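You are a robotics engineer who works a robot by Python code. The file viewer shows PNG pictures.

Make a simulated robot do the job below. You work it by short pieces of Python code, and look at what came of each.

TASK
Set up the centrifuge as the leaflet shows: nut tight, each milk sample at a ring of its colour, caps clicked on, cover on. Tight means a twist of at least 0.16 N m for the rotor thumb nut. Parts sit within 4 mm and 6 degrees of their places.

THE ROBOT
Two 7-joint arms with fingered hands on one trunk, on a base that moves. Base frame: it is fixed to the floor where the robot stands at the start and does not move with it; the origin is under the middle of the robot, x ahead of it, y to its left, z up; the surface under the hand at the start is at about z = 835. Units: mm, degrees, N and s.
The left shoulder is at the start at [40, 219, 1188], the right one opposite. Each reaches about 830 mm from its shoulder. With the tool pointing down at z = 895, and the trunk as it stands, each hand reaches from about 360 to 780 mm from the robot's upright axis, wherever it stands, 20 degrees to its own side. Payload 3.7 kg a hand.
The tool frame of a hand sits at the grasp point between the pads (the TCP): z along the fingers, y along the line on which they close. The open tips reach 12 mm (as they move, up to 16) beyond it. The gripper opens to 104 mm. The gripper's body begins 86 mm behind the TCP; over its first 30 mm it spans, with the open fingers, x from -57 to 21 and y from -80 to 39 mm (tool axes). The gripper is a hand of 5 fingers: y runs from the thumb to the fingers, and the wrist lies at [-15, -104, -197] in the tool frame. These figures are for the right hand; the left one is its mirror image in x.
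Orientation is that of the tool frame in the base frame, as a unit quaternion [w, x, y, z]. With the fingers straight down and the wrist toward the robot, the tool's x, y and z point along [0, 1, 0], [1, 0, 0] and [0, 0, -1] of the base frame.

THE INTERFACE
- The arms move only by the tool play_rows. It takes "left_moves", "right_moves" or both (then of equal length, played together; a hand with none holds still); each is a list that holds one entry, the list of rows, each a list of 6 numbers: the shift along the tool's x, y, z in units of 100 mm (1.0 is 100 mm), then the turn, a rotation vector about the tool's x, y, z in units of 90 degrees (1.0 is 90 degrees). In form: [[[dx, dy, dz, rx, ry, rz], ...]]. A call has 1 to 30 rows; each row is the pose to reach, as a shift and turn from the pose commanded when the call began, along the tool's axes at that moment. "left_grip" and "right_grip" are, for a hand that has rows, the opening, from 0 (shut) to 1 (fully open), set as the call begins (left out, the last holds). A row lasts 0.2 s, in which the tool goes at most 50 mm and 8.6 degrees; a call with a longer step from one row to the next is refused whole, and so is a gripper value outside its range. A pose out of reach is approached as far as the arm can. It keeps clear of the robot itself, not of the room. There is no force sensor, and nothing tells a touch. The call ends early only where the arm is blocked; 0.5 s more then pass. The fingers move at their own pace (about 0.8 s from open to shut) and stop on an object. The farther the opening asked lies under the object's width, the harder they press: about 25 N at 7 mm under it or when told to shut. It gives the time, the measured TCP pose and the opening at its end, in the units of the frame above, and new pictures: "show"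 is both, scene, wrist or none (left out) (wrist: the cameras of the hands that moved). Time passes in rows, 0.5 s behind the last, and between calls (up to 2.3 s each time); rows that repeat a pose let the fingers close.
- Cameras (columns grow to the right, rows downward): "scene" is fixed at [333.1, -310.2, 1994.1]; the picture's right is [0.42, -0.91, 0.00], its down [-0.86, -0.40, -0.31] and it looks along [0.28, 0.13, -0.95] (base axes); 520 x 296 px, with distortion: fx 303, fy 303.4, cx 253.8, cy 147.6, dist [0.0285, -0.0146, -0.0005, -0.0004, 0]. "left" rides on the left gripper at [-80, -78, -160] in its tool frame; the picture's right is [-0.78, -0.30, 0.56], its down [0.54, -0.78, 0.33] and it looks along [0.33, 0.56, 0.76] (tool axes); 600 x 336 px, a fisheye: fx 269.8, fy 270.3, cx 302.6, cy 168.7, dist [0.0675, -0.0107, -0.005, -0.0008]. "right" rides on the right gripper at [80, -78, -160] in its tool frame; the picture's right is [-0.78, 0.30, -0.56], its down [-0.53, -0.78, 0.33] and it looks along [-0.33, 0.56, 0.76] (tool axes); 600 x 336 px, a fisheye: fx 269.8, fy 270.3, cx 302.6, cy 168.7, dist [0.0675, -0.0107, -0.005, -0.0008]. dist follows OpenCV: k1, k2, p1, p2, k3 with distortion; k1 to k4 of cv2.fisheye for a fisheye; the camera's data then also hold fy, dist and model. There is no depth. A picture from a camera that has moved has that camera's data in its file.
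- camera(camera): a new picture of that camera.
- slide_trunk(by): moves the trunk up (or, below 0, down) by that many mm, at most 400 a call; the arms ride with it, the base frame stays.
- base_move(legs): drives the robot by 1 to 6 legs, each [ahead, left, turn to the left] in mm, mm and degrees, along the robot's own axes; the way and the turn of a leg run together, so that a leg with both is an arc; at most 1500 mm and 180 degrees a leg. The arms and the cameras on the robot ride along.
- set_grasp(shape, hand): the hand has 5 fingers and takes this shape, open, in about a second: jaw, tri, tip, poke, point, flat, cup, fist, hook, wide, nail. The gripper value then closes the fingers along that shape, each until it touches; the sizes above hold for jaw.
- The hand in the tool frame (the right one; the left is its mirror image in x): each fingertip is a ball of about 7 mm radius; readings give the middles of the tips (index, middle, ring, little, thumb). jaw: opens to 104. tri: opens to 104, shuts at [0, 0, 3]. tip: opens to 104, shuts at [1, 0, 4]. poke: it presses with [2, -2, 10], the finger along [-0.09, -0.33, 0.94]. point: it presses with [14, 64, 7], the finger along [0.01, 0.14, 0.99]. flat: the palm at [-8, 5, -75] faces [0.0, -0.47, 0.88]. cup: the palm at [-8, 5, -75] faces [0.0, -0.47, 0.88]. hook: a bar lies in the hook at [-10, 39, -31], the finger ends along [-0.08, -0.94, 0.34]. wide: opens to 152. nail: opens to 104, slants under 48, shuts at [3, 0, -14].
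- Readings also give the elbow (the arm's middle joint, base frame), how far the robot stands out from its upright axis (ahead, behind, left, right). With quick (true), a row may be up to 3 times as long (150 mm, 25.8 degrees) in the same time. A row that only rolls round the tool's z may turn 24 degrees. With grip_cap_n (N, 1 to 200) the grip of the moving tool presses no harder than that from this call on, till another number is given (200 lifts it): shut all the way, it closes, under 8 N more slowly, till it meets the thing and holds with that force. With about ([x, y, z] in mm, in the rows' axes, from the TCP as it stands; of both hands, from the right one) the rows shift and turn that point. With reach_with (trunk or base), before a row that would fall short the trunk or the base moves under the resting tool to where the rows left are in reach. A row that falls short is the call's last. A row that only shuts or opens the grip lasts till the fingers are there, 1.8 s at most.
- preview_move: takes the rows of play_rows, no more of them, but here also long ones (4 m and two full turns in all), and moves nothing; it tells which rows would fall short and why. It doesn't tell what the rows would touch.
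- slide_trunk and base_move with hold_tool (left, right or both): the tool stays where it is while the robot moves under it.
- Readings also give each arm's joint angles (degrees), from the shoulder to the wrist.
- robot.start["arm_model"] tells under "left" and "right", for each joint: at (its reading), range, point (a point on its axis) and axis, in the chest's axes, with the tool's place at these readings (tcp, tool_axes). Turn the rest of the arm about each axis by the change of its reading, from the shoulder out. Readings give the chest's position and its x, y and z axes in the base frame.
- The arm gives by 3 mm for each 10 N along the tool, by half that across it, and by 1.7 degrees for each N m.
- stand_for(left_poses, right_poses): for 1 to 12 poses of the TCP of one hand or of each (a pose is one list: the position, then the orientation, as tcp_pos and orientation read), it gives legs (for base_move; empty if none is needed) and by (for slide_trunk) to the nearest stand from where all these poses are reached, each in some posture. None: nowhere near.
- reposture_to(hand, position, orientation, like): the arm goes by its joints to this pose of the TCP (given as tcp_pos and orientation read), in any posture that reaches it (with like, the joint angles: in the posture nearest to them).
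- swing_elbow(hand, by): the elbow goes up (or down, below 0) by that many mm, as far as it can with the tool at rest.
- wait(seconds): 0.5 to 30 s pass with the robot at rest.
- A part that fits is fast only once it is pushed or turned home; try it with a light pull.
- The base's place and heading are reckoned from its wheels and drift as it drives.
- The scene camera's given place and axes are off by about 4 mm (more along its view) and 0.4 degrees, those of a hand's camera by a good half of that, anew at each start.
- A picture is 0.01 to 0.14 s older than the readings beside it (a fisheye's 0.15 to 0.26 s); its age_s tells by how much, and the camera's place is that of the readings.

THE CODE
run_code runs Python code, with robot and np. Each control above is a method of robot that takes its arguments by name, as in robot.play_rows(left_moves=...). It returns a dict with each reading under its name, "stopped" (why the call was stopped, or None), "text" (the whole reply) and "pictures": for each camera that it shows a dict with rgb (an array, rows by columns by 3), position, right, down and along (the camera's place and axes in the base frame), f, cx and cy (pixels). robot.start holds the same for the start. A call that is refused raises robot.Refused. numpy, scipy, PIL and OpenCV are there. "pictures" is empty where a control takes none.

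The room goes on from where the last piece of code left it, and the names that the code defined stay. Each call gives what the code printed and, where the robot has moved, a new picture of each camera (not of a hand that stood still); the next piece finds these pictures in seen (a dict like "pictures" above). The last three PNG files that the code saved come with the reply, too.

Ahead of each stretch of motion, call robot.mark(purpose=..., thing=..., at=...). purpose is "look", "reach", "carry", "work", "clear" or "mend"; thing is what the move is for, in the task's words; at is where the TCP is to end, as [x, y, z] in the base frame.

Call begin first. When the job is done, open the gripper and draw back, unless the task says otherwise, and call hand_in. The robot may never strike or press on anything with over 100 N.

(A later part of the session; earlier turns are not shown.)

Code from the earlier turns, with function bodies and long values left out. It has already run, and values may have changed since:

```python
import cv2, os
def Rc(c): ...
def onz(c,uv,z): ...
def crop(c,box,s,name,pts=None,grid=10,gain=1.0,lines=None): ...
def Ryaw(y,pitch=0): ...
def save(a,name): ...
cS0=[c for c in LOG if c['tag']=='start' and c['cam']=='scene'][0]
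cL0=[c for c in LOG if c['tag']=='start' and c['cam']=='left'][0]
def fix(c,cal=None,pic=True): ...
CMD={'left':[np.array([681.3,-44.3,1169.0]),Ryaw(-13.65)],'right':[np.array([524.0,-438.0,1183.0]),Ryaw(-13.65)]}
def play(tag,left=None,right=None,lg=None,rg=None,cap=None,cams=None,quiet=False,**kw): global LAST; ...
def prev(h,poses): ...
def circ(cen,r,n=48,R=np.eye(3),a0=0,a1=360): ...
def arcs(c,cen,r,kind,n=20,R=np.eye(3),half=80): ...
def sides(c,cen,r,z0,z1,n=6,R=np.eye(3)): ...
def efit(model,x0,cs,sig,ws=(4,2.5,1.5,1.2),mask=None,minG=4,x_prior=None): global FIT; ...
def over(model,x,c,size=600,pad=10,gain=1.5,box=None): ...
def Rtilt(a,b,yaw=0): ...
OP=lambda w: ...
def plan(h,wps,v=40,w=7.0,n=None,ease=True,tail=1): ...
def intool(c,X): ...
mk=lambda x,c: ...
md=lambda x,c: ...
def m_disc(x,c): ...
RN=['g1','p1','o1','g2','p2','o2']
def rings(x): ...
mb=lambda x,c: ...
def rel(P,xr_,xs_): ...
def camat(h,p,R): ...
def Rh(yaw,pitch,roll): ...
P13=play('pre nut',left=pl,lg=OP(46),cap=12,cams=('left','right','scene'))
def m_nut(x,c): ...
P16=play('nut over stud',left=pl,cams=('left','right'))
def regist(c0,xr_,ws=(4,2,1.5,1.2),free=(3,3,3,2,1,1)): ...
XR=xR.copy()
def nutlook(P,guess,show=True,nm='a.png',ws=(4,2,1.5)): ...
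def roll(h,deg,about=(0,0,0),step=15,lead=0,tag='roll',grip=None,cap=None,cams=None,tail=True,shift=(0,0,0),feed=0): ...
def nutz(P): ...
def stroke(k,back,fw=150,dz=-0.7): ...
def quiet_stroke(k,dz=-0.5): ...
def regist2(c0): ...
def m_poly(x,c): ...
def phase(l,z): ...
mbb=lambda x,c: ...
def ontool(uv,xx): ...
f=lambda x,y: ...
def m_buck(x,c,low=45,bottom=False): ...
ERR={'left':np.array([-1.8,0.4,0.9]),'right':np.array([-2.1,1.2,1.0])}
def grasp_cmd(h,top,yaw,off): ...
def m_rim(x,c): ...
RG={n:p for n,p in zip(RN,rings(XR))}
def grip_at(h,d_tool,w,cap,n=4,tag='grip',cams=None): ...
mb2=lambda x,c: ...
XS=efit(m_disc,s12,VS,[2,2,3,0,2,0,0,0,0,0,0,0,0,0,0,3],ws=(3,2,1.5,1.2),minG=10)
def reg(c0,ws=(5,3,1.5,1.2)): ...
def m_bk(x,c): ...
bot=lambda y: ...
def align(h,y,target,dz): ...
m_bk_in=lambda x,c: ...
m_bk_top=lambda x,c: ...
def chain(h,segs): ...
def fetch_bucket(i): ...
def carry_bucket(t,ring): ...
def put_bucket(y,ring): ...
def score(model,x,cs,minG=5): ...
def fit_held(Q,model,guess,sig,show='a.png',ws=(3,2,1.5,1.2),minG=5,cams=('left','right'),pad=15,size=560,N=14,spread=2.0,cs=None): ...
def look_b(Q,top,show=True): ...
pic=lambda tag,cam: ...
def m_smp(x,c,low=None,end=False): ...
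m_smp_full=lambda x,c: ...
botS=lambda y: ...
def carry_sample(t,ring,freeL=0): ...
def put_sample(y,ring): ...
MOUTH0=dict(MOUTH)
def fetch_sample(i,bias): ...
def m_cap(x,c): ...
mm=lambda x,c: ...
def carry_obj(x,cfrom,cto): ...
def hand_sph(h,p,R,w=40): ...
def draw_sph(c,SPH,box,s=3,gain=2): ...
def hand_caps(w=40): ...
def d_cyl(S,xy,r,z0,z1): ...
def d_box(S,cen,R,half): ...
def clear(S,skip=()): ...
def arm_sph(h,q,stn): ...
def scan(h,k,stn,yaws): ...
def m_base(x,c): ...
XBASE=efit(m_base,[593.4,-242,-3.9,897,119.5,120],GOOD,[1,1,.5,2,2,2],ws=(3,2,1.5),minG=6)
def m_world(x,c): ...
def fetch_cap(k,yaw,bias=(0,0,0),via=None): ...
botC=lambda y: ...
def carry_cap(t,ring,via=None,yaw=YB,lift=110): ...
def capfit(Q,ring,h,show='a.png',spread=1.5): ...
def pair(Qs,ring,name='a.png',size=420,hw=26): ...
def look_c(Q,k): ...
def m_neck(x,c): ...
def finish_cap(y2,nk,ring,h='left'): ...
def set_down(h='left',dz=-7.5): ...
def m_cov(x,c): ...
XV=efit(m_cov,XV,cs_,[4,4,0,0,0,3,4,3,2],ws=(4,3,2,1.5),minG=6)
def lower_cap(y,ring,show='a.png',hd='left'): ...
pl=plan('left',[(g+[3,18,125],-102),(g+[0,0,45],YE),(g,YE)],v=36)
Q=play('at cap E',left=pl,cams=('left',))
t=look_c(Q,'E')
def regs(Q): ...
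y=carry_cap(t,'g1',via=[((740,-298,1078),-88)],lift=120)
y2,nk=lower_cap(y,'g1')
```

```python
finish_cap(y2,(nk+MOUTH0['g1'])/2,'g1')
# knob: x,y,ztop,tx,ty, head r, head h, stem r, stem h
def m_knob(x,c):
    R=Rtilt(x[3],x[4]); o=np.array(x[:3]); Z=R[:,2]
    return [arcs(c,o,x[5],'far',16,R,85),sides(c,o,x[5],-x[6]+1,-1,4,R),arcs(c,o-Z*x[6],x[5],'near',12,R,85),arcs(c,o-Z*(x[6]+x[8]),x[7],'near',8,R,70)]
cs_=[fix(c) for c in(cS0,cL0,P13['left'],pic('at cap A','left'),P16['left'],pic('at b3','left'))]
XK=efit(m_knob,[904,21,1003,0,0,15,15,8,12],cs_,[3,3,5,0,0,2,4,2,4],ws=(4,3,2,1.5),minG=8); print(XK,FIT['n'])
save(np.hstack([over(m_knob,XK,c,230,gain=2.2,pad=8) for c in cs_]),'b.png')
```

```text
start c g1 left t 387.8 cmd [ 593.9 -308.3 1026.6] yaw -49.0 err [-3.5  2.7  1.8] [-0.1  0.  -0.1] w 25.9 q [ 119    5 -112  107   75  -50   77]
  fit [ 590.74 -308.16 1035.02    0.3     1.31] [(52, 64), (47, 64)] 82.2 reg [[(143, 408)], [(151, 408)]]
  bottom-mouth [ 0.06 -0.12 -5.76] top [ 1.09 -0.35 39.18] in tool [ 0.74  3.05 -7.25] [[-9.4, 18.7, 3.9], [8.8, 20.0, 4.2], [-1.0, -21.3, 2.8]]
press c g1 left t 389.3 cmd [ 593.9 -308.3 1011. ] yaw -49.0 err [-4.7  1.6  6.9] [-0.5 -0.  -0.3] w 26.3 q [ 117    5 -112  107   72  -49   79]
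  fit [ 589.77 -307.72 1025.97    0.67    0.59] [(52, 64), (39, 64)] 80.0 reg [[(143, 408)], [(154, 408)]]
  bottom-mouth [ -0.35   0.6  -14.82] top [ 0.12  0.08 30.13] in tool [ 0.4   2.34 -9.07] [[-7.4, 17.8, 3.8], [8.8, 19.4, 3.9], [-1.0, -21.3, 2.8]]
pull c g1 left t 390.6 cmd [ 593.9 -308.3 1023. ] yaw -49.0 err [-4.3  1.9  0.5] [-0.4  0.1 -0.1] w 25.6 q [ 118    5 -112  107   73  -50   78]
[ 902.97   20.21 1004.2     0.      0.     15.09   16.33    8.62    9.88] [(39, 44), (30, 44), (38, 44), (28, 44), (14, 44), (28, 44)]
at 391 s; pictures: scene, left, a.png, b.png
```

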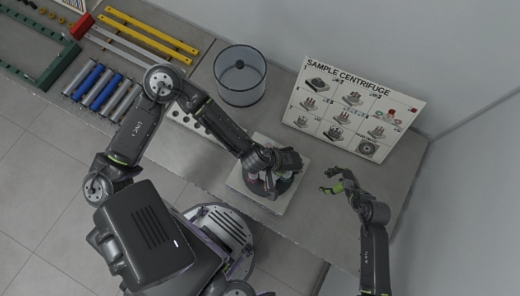

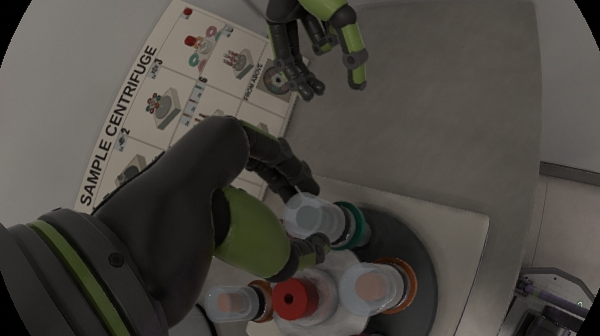

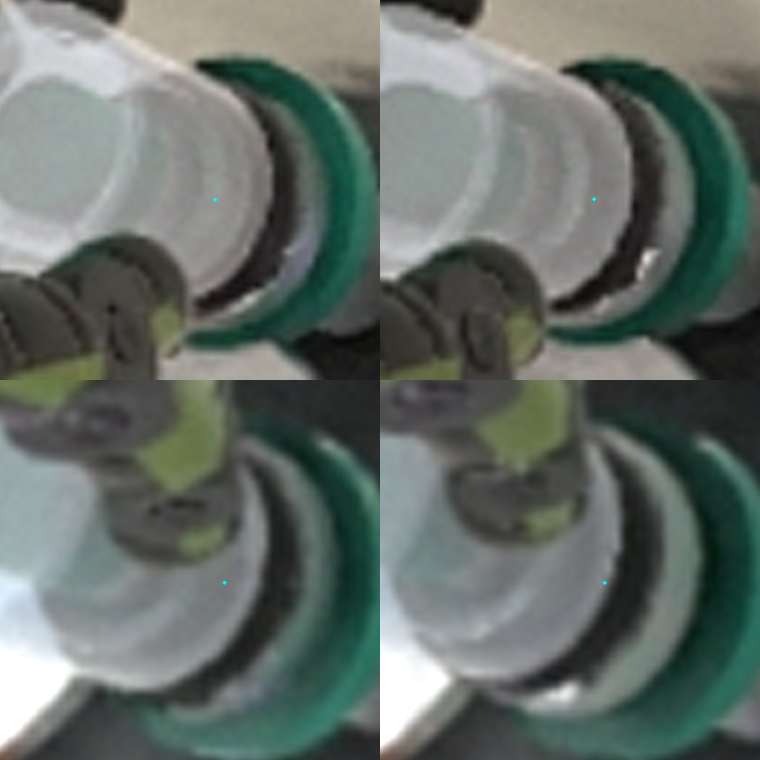

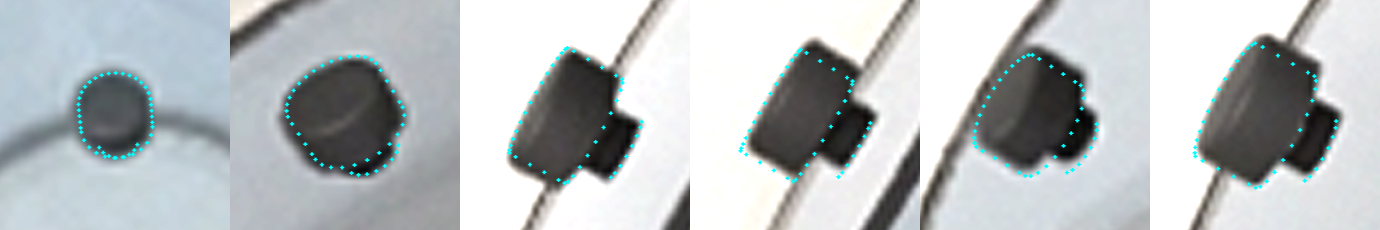

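```python
set_down()
XK[5]=15.5; KOFF=np.array([0.7,2.0,-7.5]); YK=-35
g=grasp_cmd('left',XK[:3],YK,KOFF); p,R=CMD['left']; up=p.copy(); up[2]=1058
pl=[(p,R)]+plan('left',[(up,-49),((760,-120,1062),-42),(g+[-8,-8,45],YK),(g,YK)],v=42)
robot.mark(purpose='reach',thing='cover',at=g.round(1).tolist())
print([clear(hand_sph('left',a,b,44))[0] for a,b in pl[4:]])
prev('left',pl[1::2]+[(g,Ryaw(YK)),(g+[0,0,100],Ryaw(YK)),(g+[-60,-40,205],Ryaw(-38)),(np.array([597,-244,1200.]),Ryaw(-49)),(np.array([597,-244,1055.]),Ryaw(-49))])
Q=play('at knob',left=pl,lg=OP(44),cams=('left',))
c=fix(Q['left'],pic=False)
mk2=lambda x,c:m_knob(x,c)[:3]
z,_=fit_held(None,mk2,XK,[3,3,0,0,0,1,1,0,0],cs=[c],pad=25,size=550,minG=4,N=12); t=intool(Q['left'],z[:3]); print(z,t)
```

```text
set cap left t 391.5 cmd [ 593.9 -308.3 1015.5] yaw -49.0 err [-5.4  1.5  3.3] [-0.5 -0.2 -0.2] w 25.2 q [ 118    5 -113  107   72  -49   80]
[np.float64(24.8), np.float64(28.7), np.float64(54.9), np.float64(89.7), np.float64(108.0), np.float64(83.0), np.float64(70.2), np.float64(63.3), np.float64(38.1), np.float64(17.3), np.float64(4.0), np.float64(3.7), np.float64(3.7), np.float64(3.7)]
every row is in reach
left fingertips at the last pose, as now bent (base frame): [[599.0, -261.0, 1052.0], [612.0, -250.0, 1052.0], [609.0, -222.0, 1122.0], [617.0, -213.0, 1127.0], [579.0, -226.0, 1053.0]]
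at knob left t 396.7 cmd [905.2  18.6 995.8] yaw -35.0 err [-4.1  1.9  1. ] [0.2 0.1 0. ] w 45.0 q [ 105   44 -115   72  102  -43    4]
  fit [ 902.35   20.96 1004.2     0.      0.  ] [(34, 36)] 32.8 reg []
[ 902.35   20.96 1004.2     0.      0.     16.58   14.05    8.62    9.88] [ 0.93  0.34 -7.76]
at 397 s; pictures: scene, left, a.png
```

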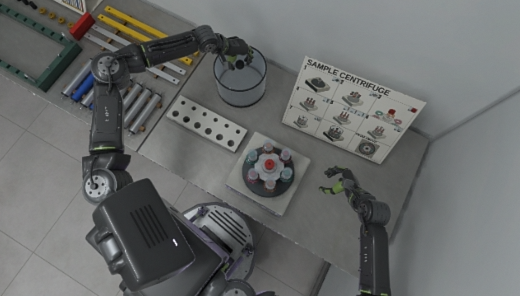

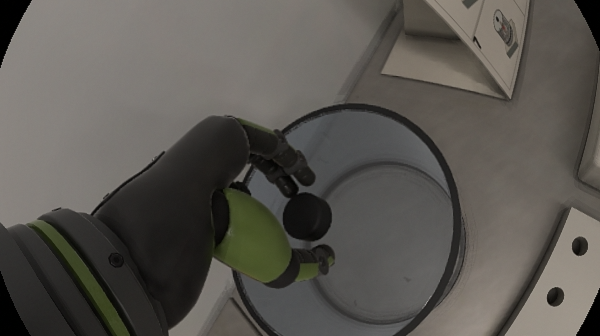

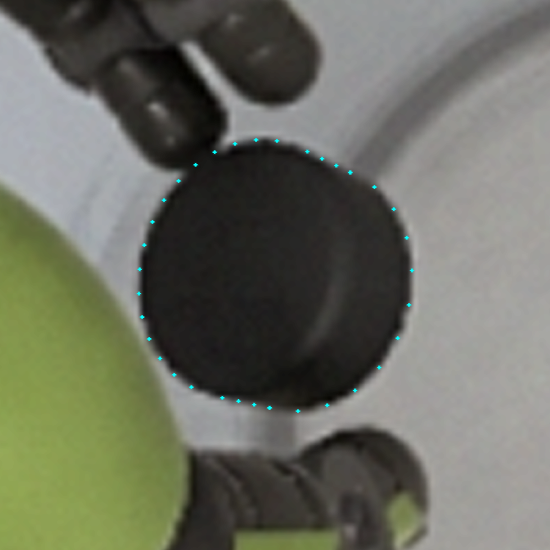

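```python
import inspect
robot.mark(purpose='reach',thing='cover',at=[904,19,996])
Q=grip_at('left',(0.2,-1.5,0),21,18,n=7,tag='covgrip',cams=('scene','left','right'))
print(LAST['text'])
save(np.vstack([Q['left']['rgb'],Q['right']['rgb']]),'a.png')
```

```text
covgrip left t 398.5 cmd [904.1  19.6 995.8] yaw -35.0 err [-4.2  0.6  1.1] [0.2 0.1 0. ] w 26.1 q [ 105   44 -115   73  102  -42    5]
t: 398.5
left_tcp_pos: [899.9, 20.2, 996.9]
left_orientation: [-0.002, 0.887, 0.462, 0.0]
left_width: 26.1
left_shape: tri
left_fingertips: [[-9.5, 19.8, 4.1], [8.1, 21.6, 3.3], [24.6, -6.8, -63.6], [36.2, -6.9, -68.3], [-0.3, -19.4, 2.7]]
left_joint angles: [104.8, 44.3, -115.2, 72.6, 101.7, -42.5, 4.6]
left_elbow: [581.4, 253.6, 1245.9]
right_tcp_pos: [621.5, -433.4, 1002.1]
right_orientation: [-0.294, 0.716, 0.616, 0.144]
right_width: 46.4
right_shape: tri
right_fingertips: [[9.3, 28.4, 3.1], [-8.2, 30.0, 4.6], [-25.8, -6.5, -54.7], [-35.7, -8.2, -61.8], [-0.2, -31.0, 2.7]]
right_joint angles: [83.2, 69.4, -84.5, 101.9, -73.5, 54.6, -147.2]
right_elbow: [261.8, -630.9, 1179.9]
left joints allow a turn about the tool's z of: [50.0, -120.0]
trunk travel left (down, up): [-431.0, 41.0]
robot x, y, heading: [214.1, -95.4, -13.8]
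stands out: [701.0, 322.0, 500.0, 576.0]
chest position: [217.2, -96.3, 1191.7]
chest axes: [[0.9722, -0.2341, -0.0027], [0.2341, 0.9722, 0.0005], [0.0025, -0.0011, 1.0]]
at 399 s; pictures: scene, left, a.png
```

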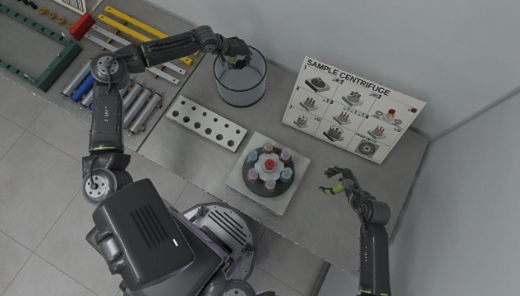

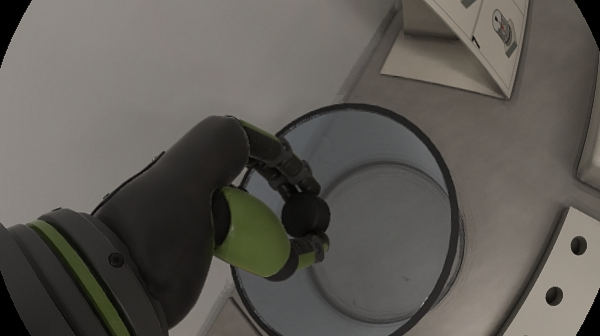

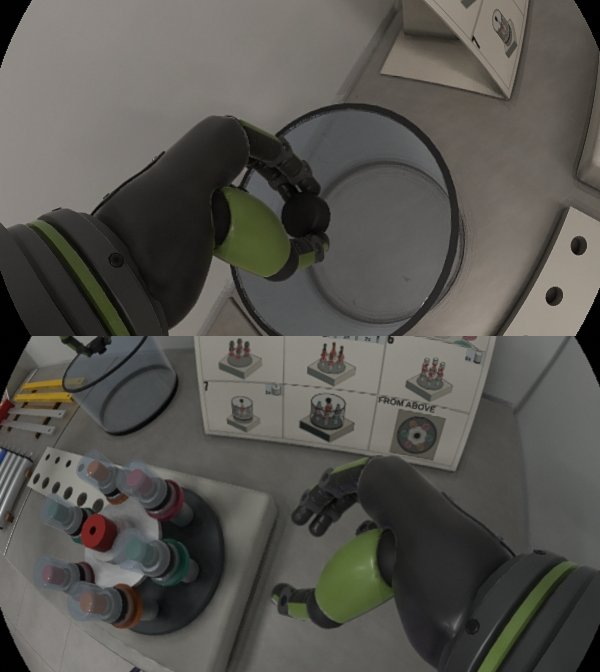

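```python
c=fix(Q['left'],pic=False)
save(np.hstack([over(m_cov,XV,c,560,gain=1.9),crop(c,(250,160,360,270),560) if False else over(m_cov,XV,c,560,gain=2.5,box=(250,160,360,270))]),'a.png')
g=CMD['left'][0].copy()
ps=plan('left',[(g+[0,0,100],None),(g+[-60,-40,205],-38),((597,-244,1200),-49)],v=30)
print(len(ps)); prev('left',ps)
print(intool(c,XV[:3]))
```

```text
23
every row is in reach
left fingertips at the last pose, as now bent (base frame): [[599.0, -262.0, 1197.0], [613.0, -253.0, 1197.0], [607.0, -221.0, 1264.0], [616.0, -213.0, 1269.0], [580.0, -227.0, 1198.0]]
[  2.17   4.46 157.26]
at 399 s; pictures: scene, a.png
```

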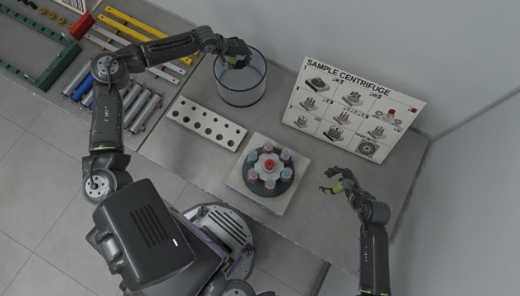

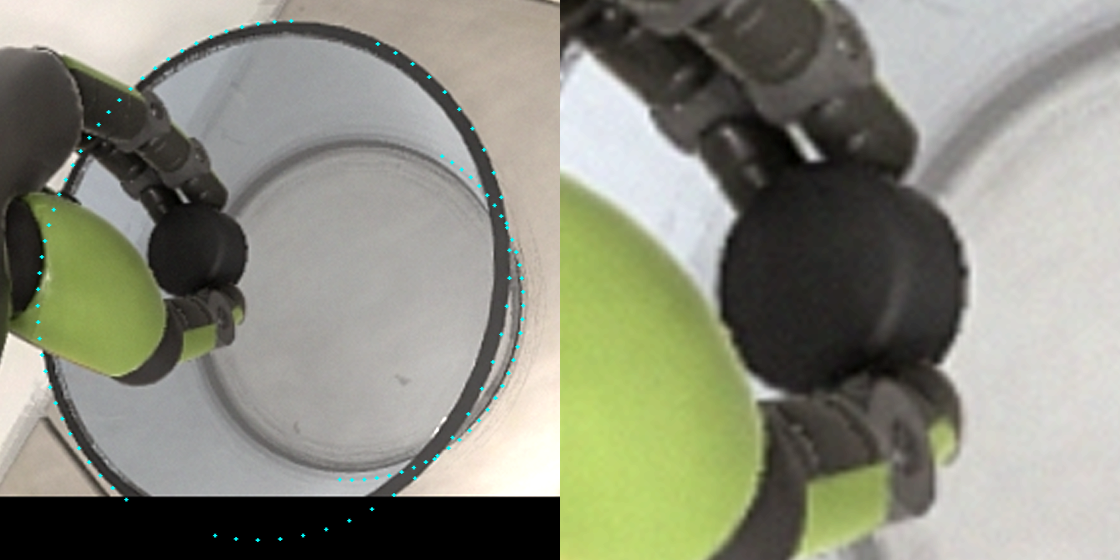

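```python
robot.mark(purpose='carry',thing='cover',at=[597,-244,1056])
C0=c
ps=plan('left',[(g+[0,0,40],None)],v=14)
Q=play('covlift',left=ps,cams=('scene','left','right'))
c=fix(Q['left'],pic=False)
x=carry_obj(XV,C0,c)
save(np.hstack([over(m_cov,x,c,560,gain=1.9),over(m_cov,x,c,560,gain=2.5,box=(250,160,360,270))]),'a.png')
save(Q['right']['rgb'],'b.png')
```

```text
covlift left t 400.0 cmd [ 904.1   19.6 1035.8] yaw -35.0 err [-3.1  1.9  0.2] [-0.1  0.2  0. ] w 24.8 q [ 109   44 -114   72  104  -47    4]
at 400 s; pictures: scene, left, a.png, b.png
```

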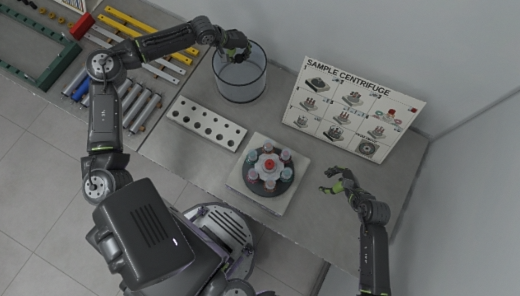

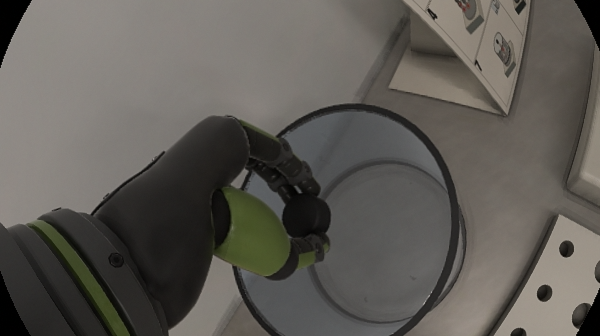

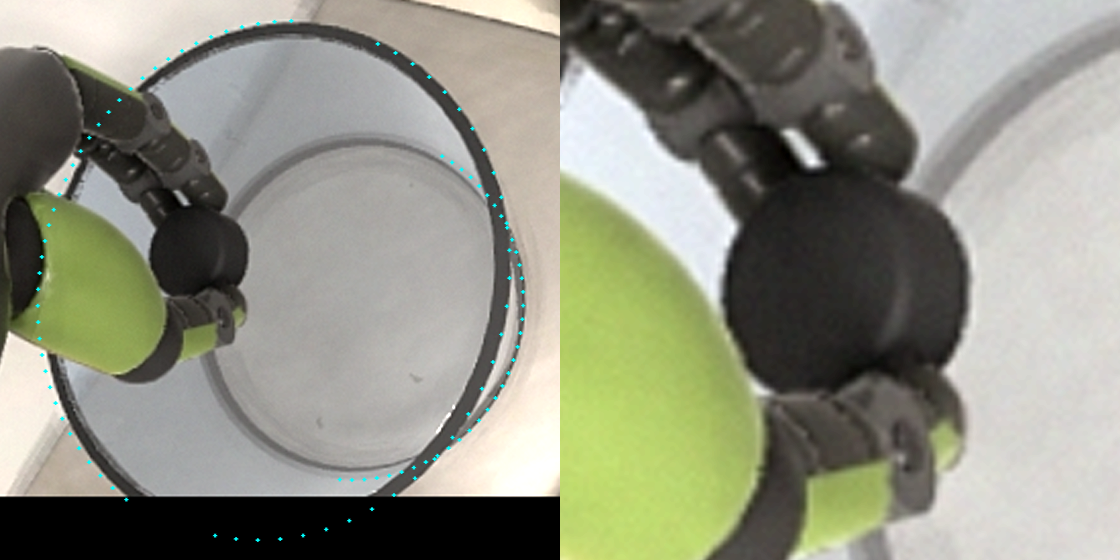

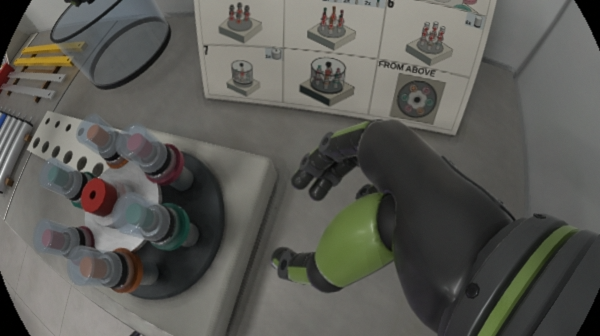

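```python
print(LAST['left_fingertips'])
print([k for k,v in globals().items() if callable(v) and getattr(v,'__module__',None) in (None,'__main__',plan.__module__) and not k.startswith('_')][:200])
S=fix(Q['scene'],pic=False)
for uv in [(282,122),(380,163)]:
    print(uv, onz(S,uv,838) if 'onz' in globals() else None)
```

```text
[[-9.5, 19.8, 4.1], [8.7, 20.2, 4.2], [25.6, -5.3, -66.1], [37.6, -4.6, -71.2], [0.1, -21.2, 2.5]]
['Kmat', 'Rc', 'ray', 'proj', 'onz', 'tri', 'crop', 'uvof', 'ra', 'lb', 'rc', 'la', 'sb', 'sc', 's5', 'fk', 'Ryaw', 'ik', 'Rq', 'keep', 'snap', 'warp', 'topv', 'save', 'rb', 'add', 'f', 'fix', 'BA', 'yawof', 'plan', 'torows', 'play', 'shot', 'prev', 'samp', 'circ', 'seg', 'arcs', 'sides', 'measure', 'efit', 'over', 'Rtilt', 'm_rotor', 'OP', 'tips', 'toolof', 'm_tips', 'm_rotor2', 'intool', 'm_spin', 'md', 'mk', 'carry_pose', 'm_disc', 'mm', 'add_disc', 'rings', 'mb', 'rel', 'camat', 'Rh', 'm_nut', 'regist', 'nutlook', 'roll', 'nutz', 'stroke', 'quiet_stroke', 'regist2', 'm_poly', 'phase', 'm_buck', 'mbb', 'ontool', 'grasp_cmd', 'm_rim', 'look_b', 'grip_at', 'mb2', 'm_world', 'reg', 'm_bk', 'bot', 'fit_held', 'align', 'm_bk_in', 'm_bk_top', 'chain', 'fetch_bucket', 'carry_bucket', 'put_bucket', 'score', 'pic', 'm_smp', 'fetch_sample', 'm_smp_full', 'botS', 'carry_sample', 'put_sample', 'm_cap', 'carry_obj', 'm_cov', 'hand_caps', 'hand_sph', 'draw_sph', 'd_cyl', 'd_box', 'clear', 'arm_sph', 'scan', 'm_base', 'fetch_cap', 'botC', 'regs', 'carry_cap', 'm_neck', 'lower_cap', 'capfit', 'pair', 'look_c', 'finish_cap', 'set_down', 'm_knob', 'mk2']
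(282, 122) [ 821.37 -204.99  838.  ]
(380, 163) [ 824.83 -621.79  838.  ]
at 400 s; pictures: none, as the robot has not moved
```

```python
save(crop(Q['scene'],(200,20,440,220),960) if False else cv2.resize(Q['scene']['rgb'][20:220,200:440],None,fx=4,fy=4,interpolation=cv2.INTER_CUBIC),'a.png')
for z in (1000,1050,1100,1150):
    print(z,onz(S,(305,57),z).round(0),onz(S,(425,102),z).round(0))
```

```text
1000 [1034. -192. 1000.] [1040. -652. 1000.]
1050 [ 999. -198. 1050.] [1005. -635. 1050.]
1100 [ 963. -204. 1100.] [ 969. -618. 1100.]
1150 [ 928. -210. 1150.] [ 934. -601. 1150.]
at 400 s; pictures: a.png
```

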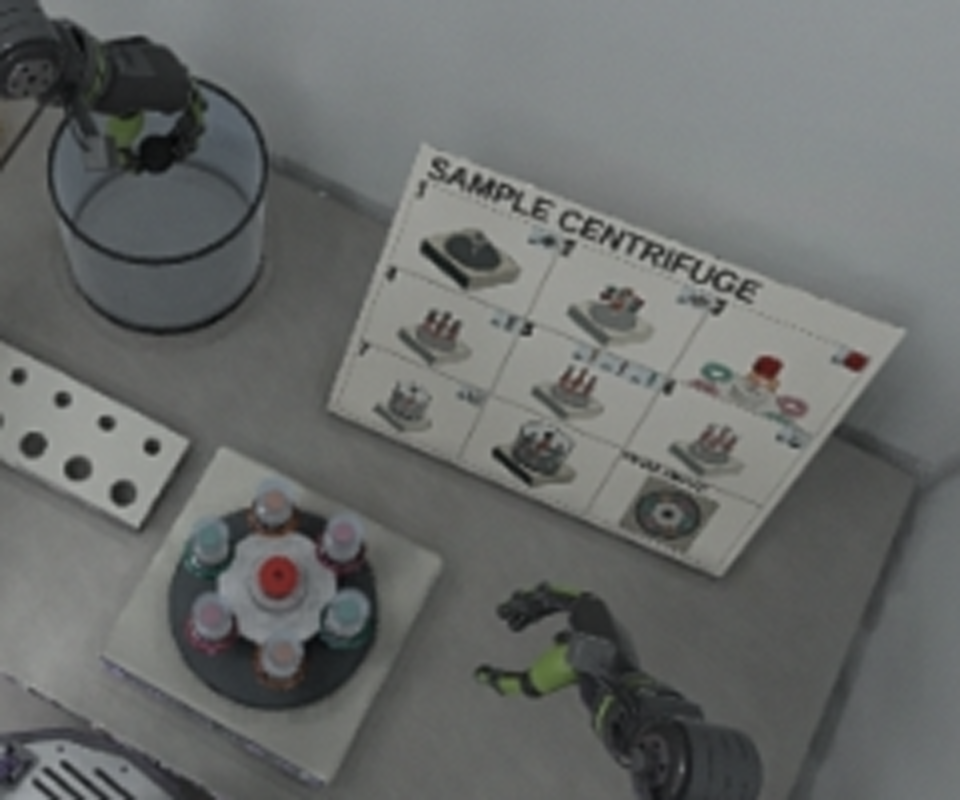

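```python
ps=plan('left',[(g+[-5,-3,115],None),(g+[-70,-45,205],-38),((597,-243,1202),-49)],v=28)
print(len(ps))
Q=play('covover',left=ps,cams=('scene','left','right'))
print(LAST['left_fingertips'])
cl=fix(Q['left'],pic=False); cr=reg(Q['right'])
x=carry_obj(XV,C0,cl); print(x)
save(np.hstack([over(m_cov,x,cl,560,gain=1.9),over(m_cov,x,cl,560,gain=2.5,box=(250,160,360,270))]),'a.png')
save(over(m_cov,x,cr,1200,gain=1.6,box=(0,0,600,336)),'b.png')
```

```text
23
covover left t 405.5 cmd [ 597. -243. 1202.] yaw -49.0 err [-5.4  1.5  1.2] [ 0.   0.  -0.1] w 25.0 q [ 138   19 -104  105  106  -58   52]
[[-9.5, 19.8, 4.1], [8.7, 20.2, 4.2], [25.6, -5.3, -66.1], [37.6, -4.6, -71.2], [0.1, -21.2, 2.5]]
[ 596.8  -241.84 1045.91   -0.25   -0.14  104.6   140.6   103.09    4.48]
at 406 s; pictures: scene, left, a.png, b.png
```

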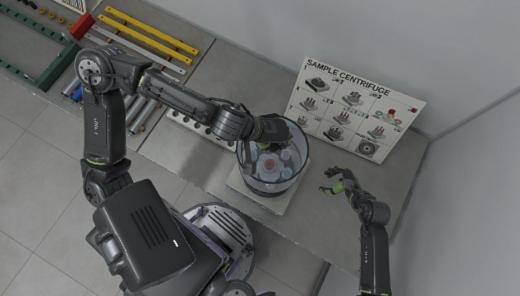

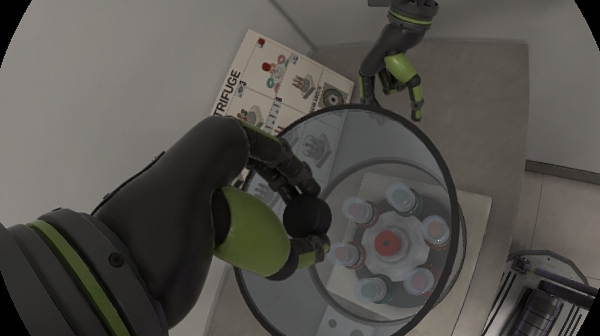

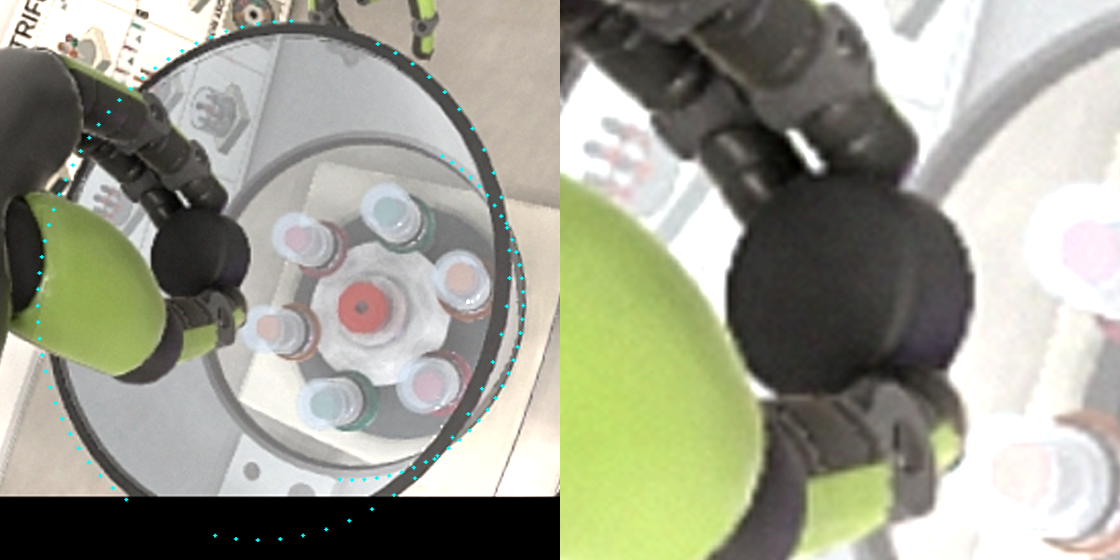

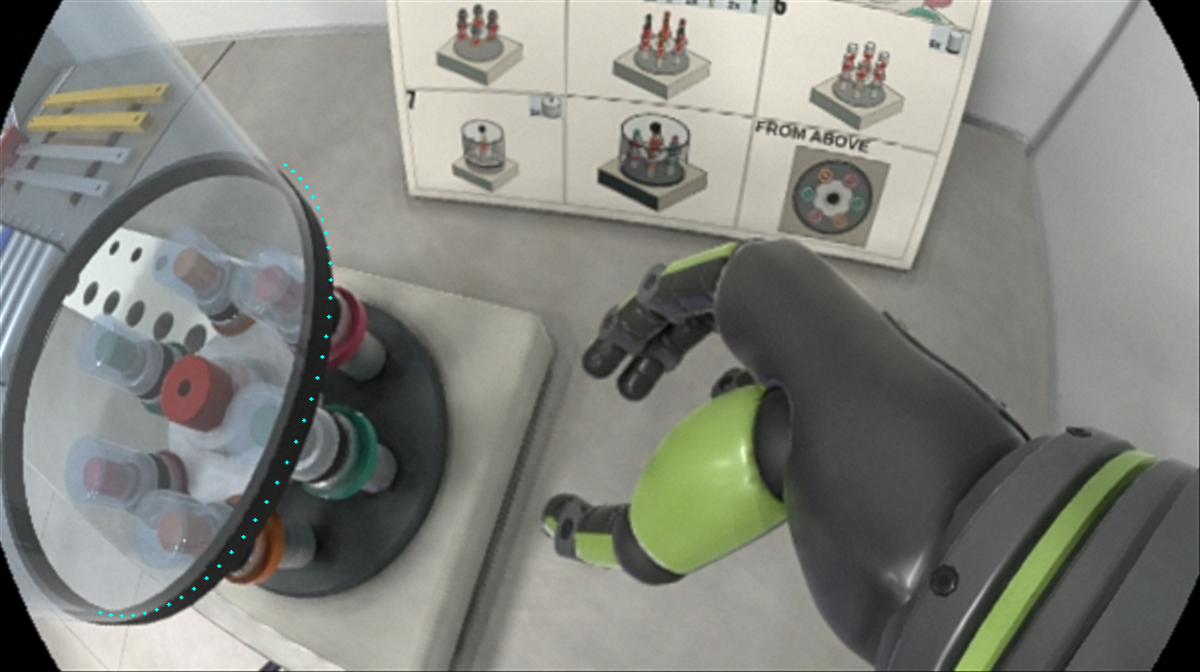

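```python
cl=reg(Q['left']); print(cl['reg'],cr['reg'])
def m_cov2(x,c):
    # x: o(3),tx,ty,rout,H,rin,hb(lower band),rtop_in,htop
    R=Rtilt(x[3],x[4]); o=np.array(x[:3]); Z=R[:,2]
    e=[arcs(c,o,x[5],'near',36,R,70),arcs(c,o,x[7],'far',36,R,75)]
    if c['cam']=='right':
        e+=[arcs(c,o+Z*x[8],x[5],'far',36,R,75),arcs(c,o+Z*x[8],x[7],'near',36,R,70)]
    else:
        e+=[arcs(c,o+Z*x[6],x[9],'far',40,R,88),arcs(c,o+Z*(x[6]-x[10]),x[9],'near',30,R,70)]
    return e
x0=np.r_[x[:5],104.6,140.6,100,5,103.1,4.5]; x0[2]-=2
y,cs=fit_held(Q,m_cov2,x0,[3,3,3,1,1,1.5,1.5,1.5,2,1.5,1.5],cs=[cl,cr],N=8,ws=(5,3,2,1.5,1.2))
print(y,FIT['sd'])
```

```text
(array([ 1.71,  0.61, -0.84, -0.06,  0.06, -0.07]), ([(178, 408)], [0.23])) (array([ 0.78, -0.82,  0.36, -0.33,  0.11,  0.35]), ([(157, 408)], [0.24]))
  fit [ 592.35 -244.41 1041.74   -0.92    0.79] [(86, 142), (117, 144)] 189.0 reg [[(178, 408)], [(157, 408)]]
[ 592.35 -244.41 1041.74   -0.92    0.79  103.07  142.85   98.36   11.88  103.47    3.05] [0.19 0.16 0.23 0.11 0.13 0.18 0.55 0.26 0.3  0.34 0.87]
at 406 s; pictures: a.png
```

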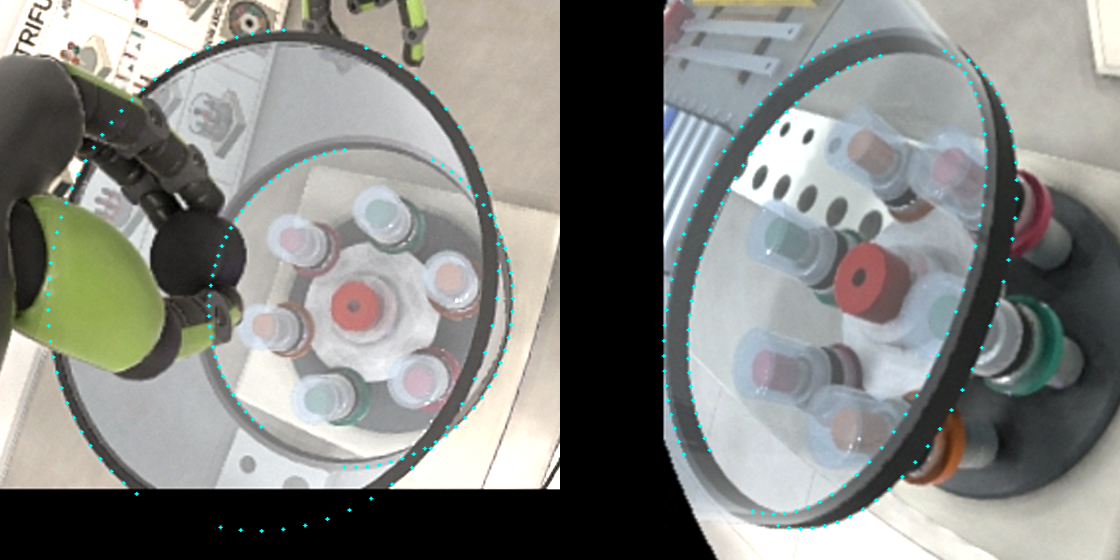

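```python
ERR['left']=np.array(LAST['left_tcp_pos'])-CMD['left'][0]
p,R=CMD['left']; pa=p+ERR['left']; D=Rtilt(y[3],y[4]).T
# new actual TCP so that rim centre is on target and level
tgt=np.array([593.4,-242.1,918.])
pn=tgt-D@(y[:3]-pa)-ERR['left']; Rn=D@R
print(p,pn)
YC=y.copy(); CL=cl
ps=plan('left',[(np.r_[pn[:2],p[2]-22],Rn),(pn,Rn)],v=20)
print(len(ps))
Q=play('covlow',left=ps,cams=('scene','left','right'))
cl=reg(Q['left']); cr=reg(Q['right'])
x=carry_obj(YC,CL,cl); print(x)
y,cs=fit_held(Q,m_cov2,x,[2,2,2,.7,.7,.3,.5,.3,.3,.3,.5],cs=[cl,cr],N=8,ws=(3,2,1.5,1.2))
print(y,FIT['sd'],cl['reg'],cr['reg'])
```

```text
[ 597. -243. 1202.] [ 595.82 -243.26 1078.26]
10
covlow left t 407.7 cmd [ 595.8 -243.3 1078.3] yaw -49.0 err [-6.   0.7  0.7] [ 0.1  0.2 -0.3] w 25.0 q [ 132   15 -115  117   84  -46   72]
[ 593.62 -241.02  918.07    0.05    0.14  103.07  142.85   98.36   11.88  103.47    3.05]
  fit [ 590.27 -241.18  913.69   -0.29    1.2 ] [(74, 142), (59, 144)] 127.7 reg [[(131, 408)], [(77, 408)]]
[ 590.27 -241.18  913.69   -0.29    1.2   100.99  147.34  100.94   15.83  103.29    0.67] [0.17 0.18 0.42 0.11 0.28 0.15 0.72 0.19 0.65 0.57 0.79] (array([ 1.1 ,  0.45, -1.38, -0.07,  0.11,  0.3 ]), ([(131, 408)], [0.27])) (array([ 1.09, -3.59,  4.08,  1.54,  0.06, -0.11]), ([(77, 408)], [0.33]))
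at 408 s; pictures: scene, left, a.png
```

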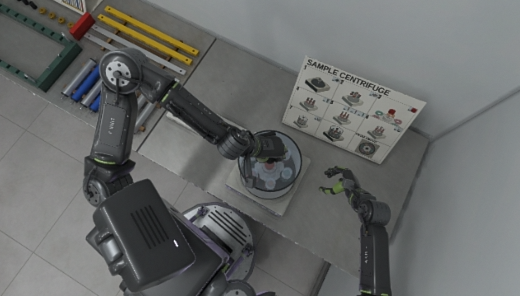

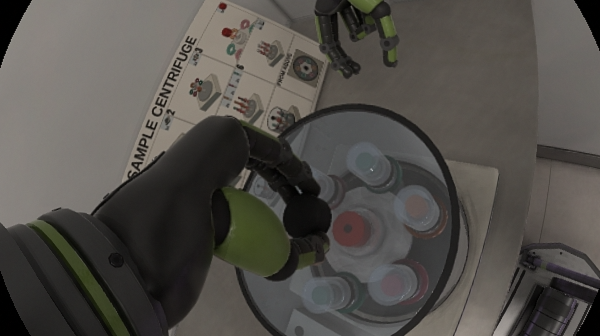

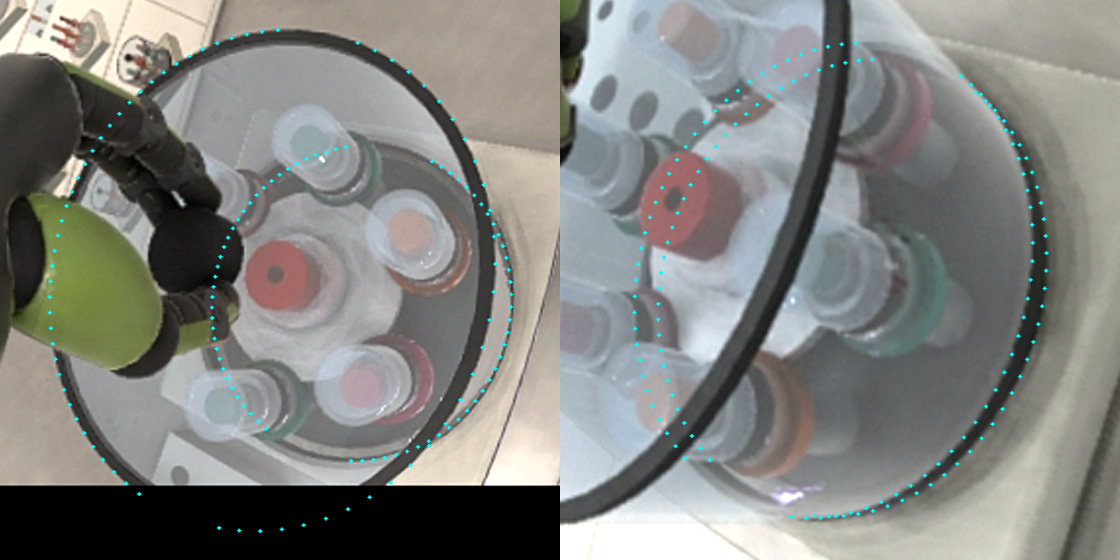

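```python
def regwith(c0,yy):
    c=fix(c0,pic=False); D=Rtilt(yy[3],yy[4],yy[5]).T; Rn=D@Rc(c); o=dict(c)
    o.update(position=XR[:3]+D@(c['position']-XR[:3]-yy[:3]),right=Rn[:,0],down=Rn[:,1],along=Rn[:,2]); o['reg']=(np.round(yy,2),([],[]))
    return o
r0=reg(pic('covlift','right')); r1=reg(pic('covover','right'))
print(r0['reg'],r1['reg'])
print(pic('covlift','right')['position'],pic('covover','right')['position'],Q['right']['position'])
def m_bs(x,c):
    R=Rtilt(x[3],x[4],x[5]); o=XR[:3]
    e=m_base(XBASE,c)+[circ([593.4,-242,1009.75],4.3,10),arcs(c,[593.4,-242,1009.75],16.4,'far',16,half=90)]
    for n in RN: e.append(arcs(c,RG[n],XR[8],'near',24,half=105))
    return [((X-o)@R.T+o+x[:3],T@R.T) for X,T in e]
def reg2(c0,y0,sg=(.7,.7,.7,.12,.12,.12),ws=(2,1.5,1.2)):
    c=fix(c0,pic=False); yy=efit(m_bs,np.array(y0,float),[c],list(sg),ws=ws,minG=5); o=regwith(c0,yy); o['reg']=(np.round(yy,2),(FIT['n'],FIT['med'])); return o
cr=reg2(Q['right'],r0['reg'][0]); cl=reg2(Q['left'],cl['reg'][0]); print(cr['reg'],cl['reg'])
def m_cov3(x,c):
    R=Rtilt(x[3],x[4]); o=np.array(x[:3]); Z=R[:,2]
    e=[arcs(c,o,x[5],'near',40,R,75),arcs(c,o+Z*x[6],x[9],'far',40,R,88)]
    if c['cam']=='right': e=[e[0],arcs(c,o+Z*(x[6]-x[10]),x[9],'near',30,R,60)]
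    else: e+=[arcs(c,o+Z*(x[6]-x[10]),x[9],'near',30,R,70)]
    return e
x=carry_obj(YC,CL,cl); print(x)
save(np.hstack([over(m_cov3,x,c,700,gain=1.9,pad=15) for c in (cl,cr)]),'b.png')
y,cs=fit_held(Q,m_cov3,x,[2,2,1,.5,.5,0,0,0,0,0,1],cs=[cl,cr],N=8,ws=(3,2,1.5,1.2),size=700)
print(y,FIT['sd'])
```

```text
(array([-0.13, -1.02, -0.11, -0.28,  0.11,  0.51]), ([(199, 408)], [0.23])) (array([ 0.78, -0.82,  0.36, -0.33,  0.11,  0.35]), ([(157, 408)], [0.24]))
[ 586.9 -459.5 1192.5] [ 587.6 -460.3 1192.9] [ 587.5 -460.3 1193. ]
(array([ 0.64, -1.22,  0.78, -1.04,  0.47,  0.59]), ([(89, 226)], [0.24])) (array([ 1.29,  0.46, -1.49, -0.  ,  0.19,  0.29]), ([(119, 226)], [0.21]))
[ 593.51 -241.09  918.18   -0.01    0.06  103.07  142.85   98.36   11.88  103.47    3.05]
  fit [ 592.38 -240.23  917.15    0.46    0.47] [(54, 110), (54, 70)] 102.6 reg [[(119, 226)], [(89, 226)]]
[ 592.38 -240.23  917.15    0.46    0.47  103.07  142.85   98.36   11.88  103.47    5.01] [0.19 0.17 0.3  0.11 0.1  0.   0.   0.   0.   0.   0.58]
at 408 s; pictures: b.png, a.png
```

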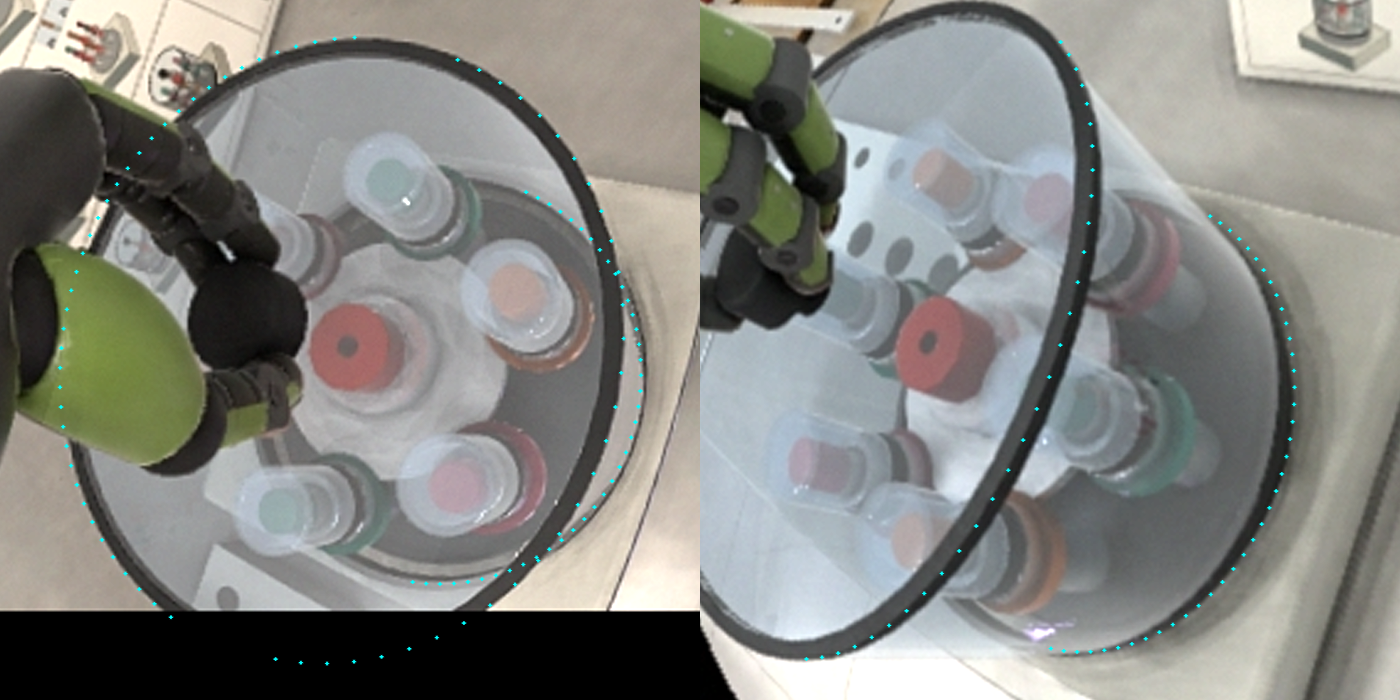

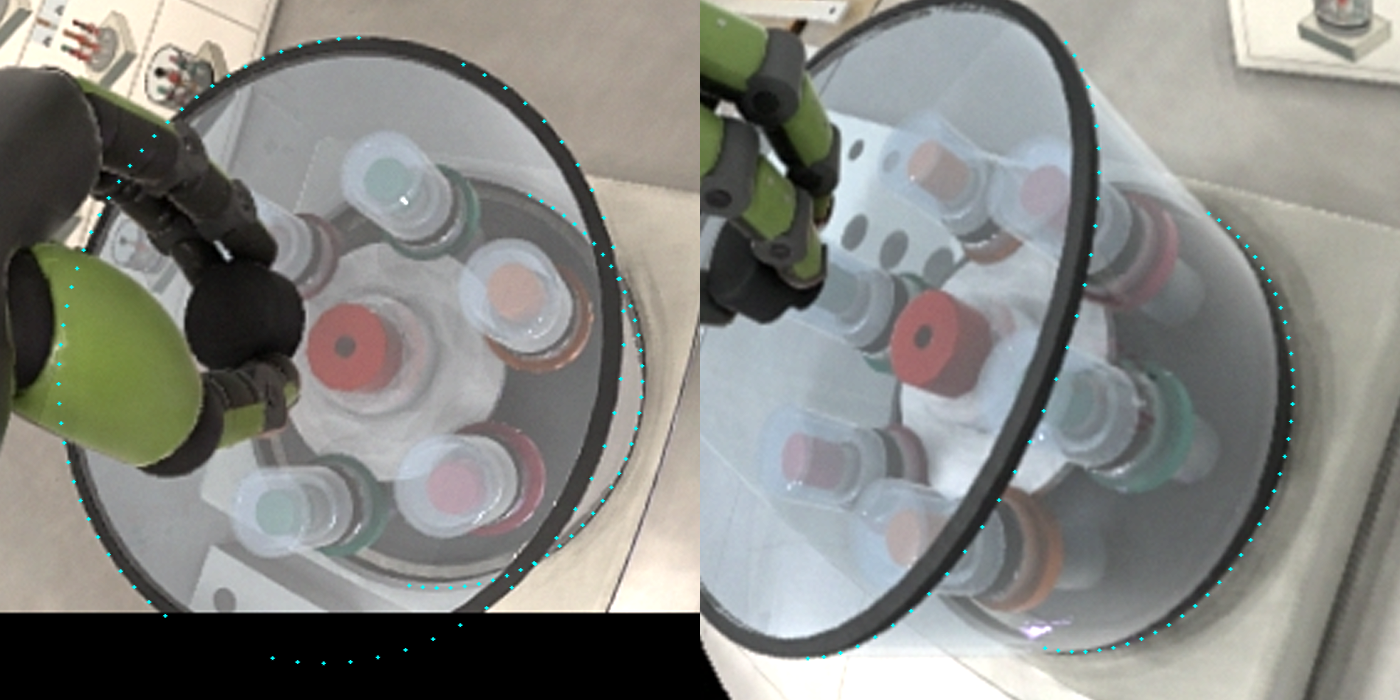

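```python
for yy in (r0['reg'][0],r1['reg'][0]):
    cr=regwith(Q['right'],yy)
    y,cs=fit_held(Q,m_cov3,x,[2,2,1,.5,.5,0,0,0,0,0,1],cs=[cl,cr],N=8,ws=(3,2,1.5,1.2),size=700)
    print(y,FIT['sd'])
def m_all(x,c):
    return m_cov3(x,c)+m_disc(XS,c)
save(np.hstack([over(m_all,y,cl,800,gain=2.2,box=(300,140,480,320)),over(m_all,y,cr,800,gain=1.9,box=(80,130,260,310))]),'a.png')
```

```text
fit [ 590.66 -240.34  917.83    0.41    1.26] [(58, 110), (40, 70)] 92.9 reg [[(119, 226)], []]
[ 590.66 -240.34  917.83    0.41    1.26  103.07  142.85   98.36   11.88  103.47    2.5 ] [0.18 0.16 0.21 0.09 0.09 0.   0.   0.   0.   0.   0.45]
  fit [ 590.55 -240.76  917.91    0.08    1.19] [(62, 110), (48, 70)] 103.2 reg [[(119, 226)], []]
[ 590.55 -240.76  917.91    0.08    1.19  103.07  142.85   98.36   11.88  103.47    4.49] [0.18 0.14 0.22 0.09 0.1  0.   0.   0.   0.   0.   0.53]
at 408 s; pictures: a.png
```

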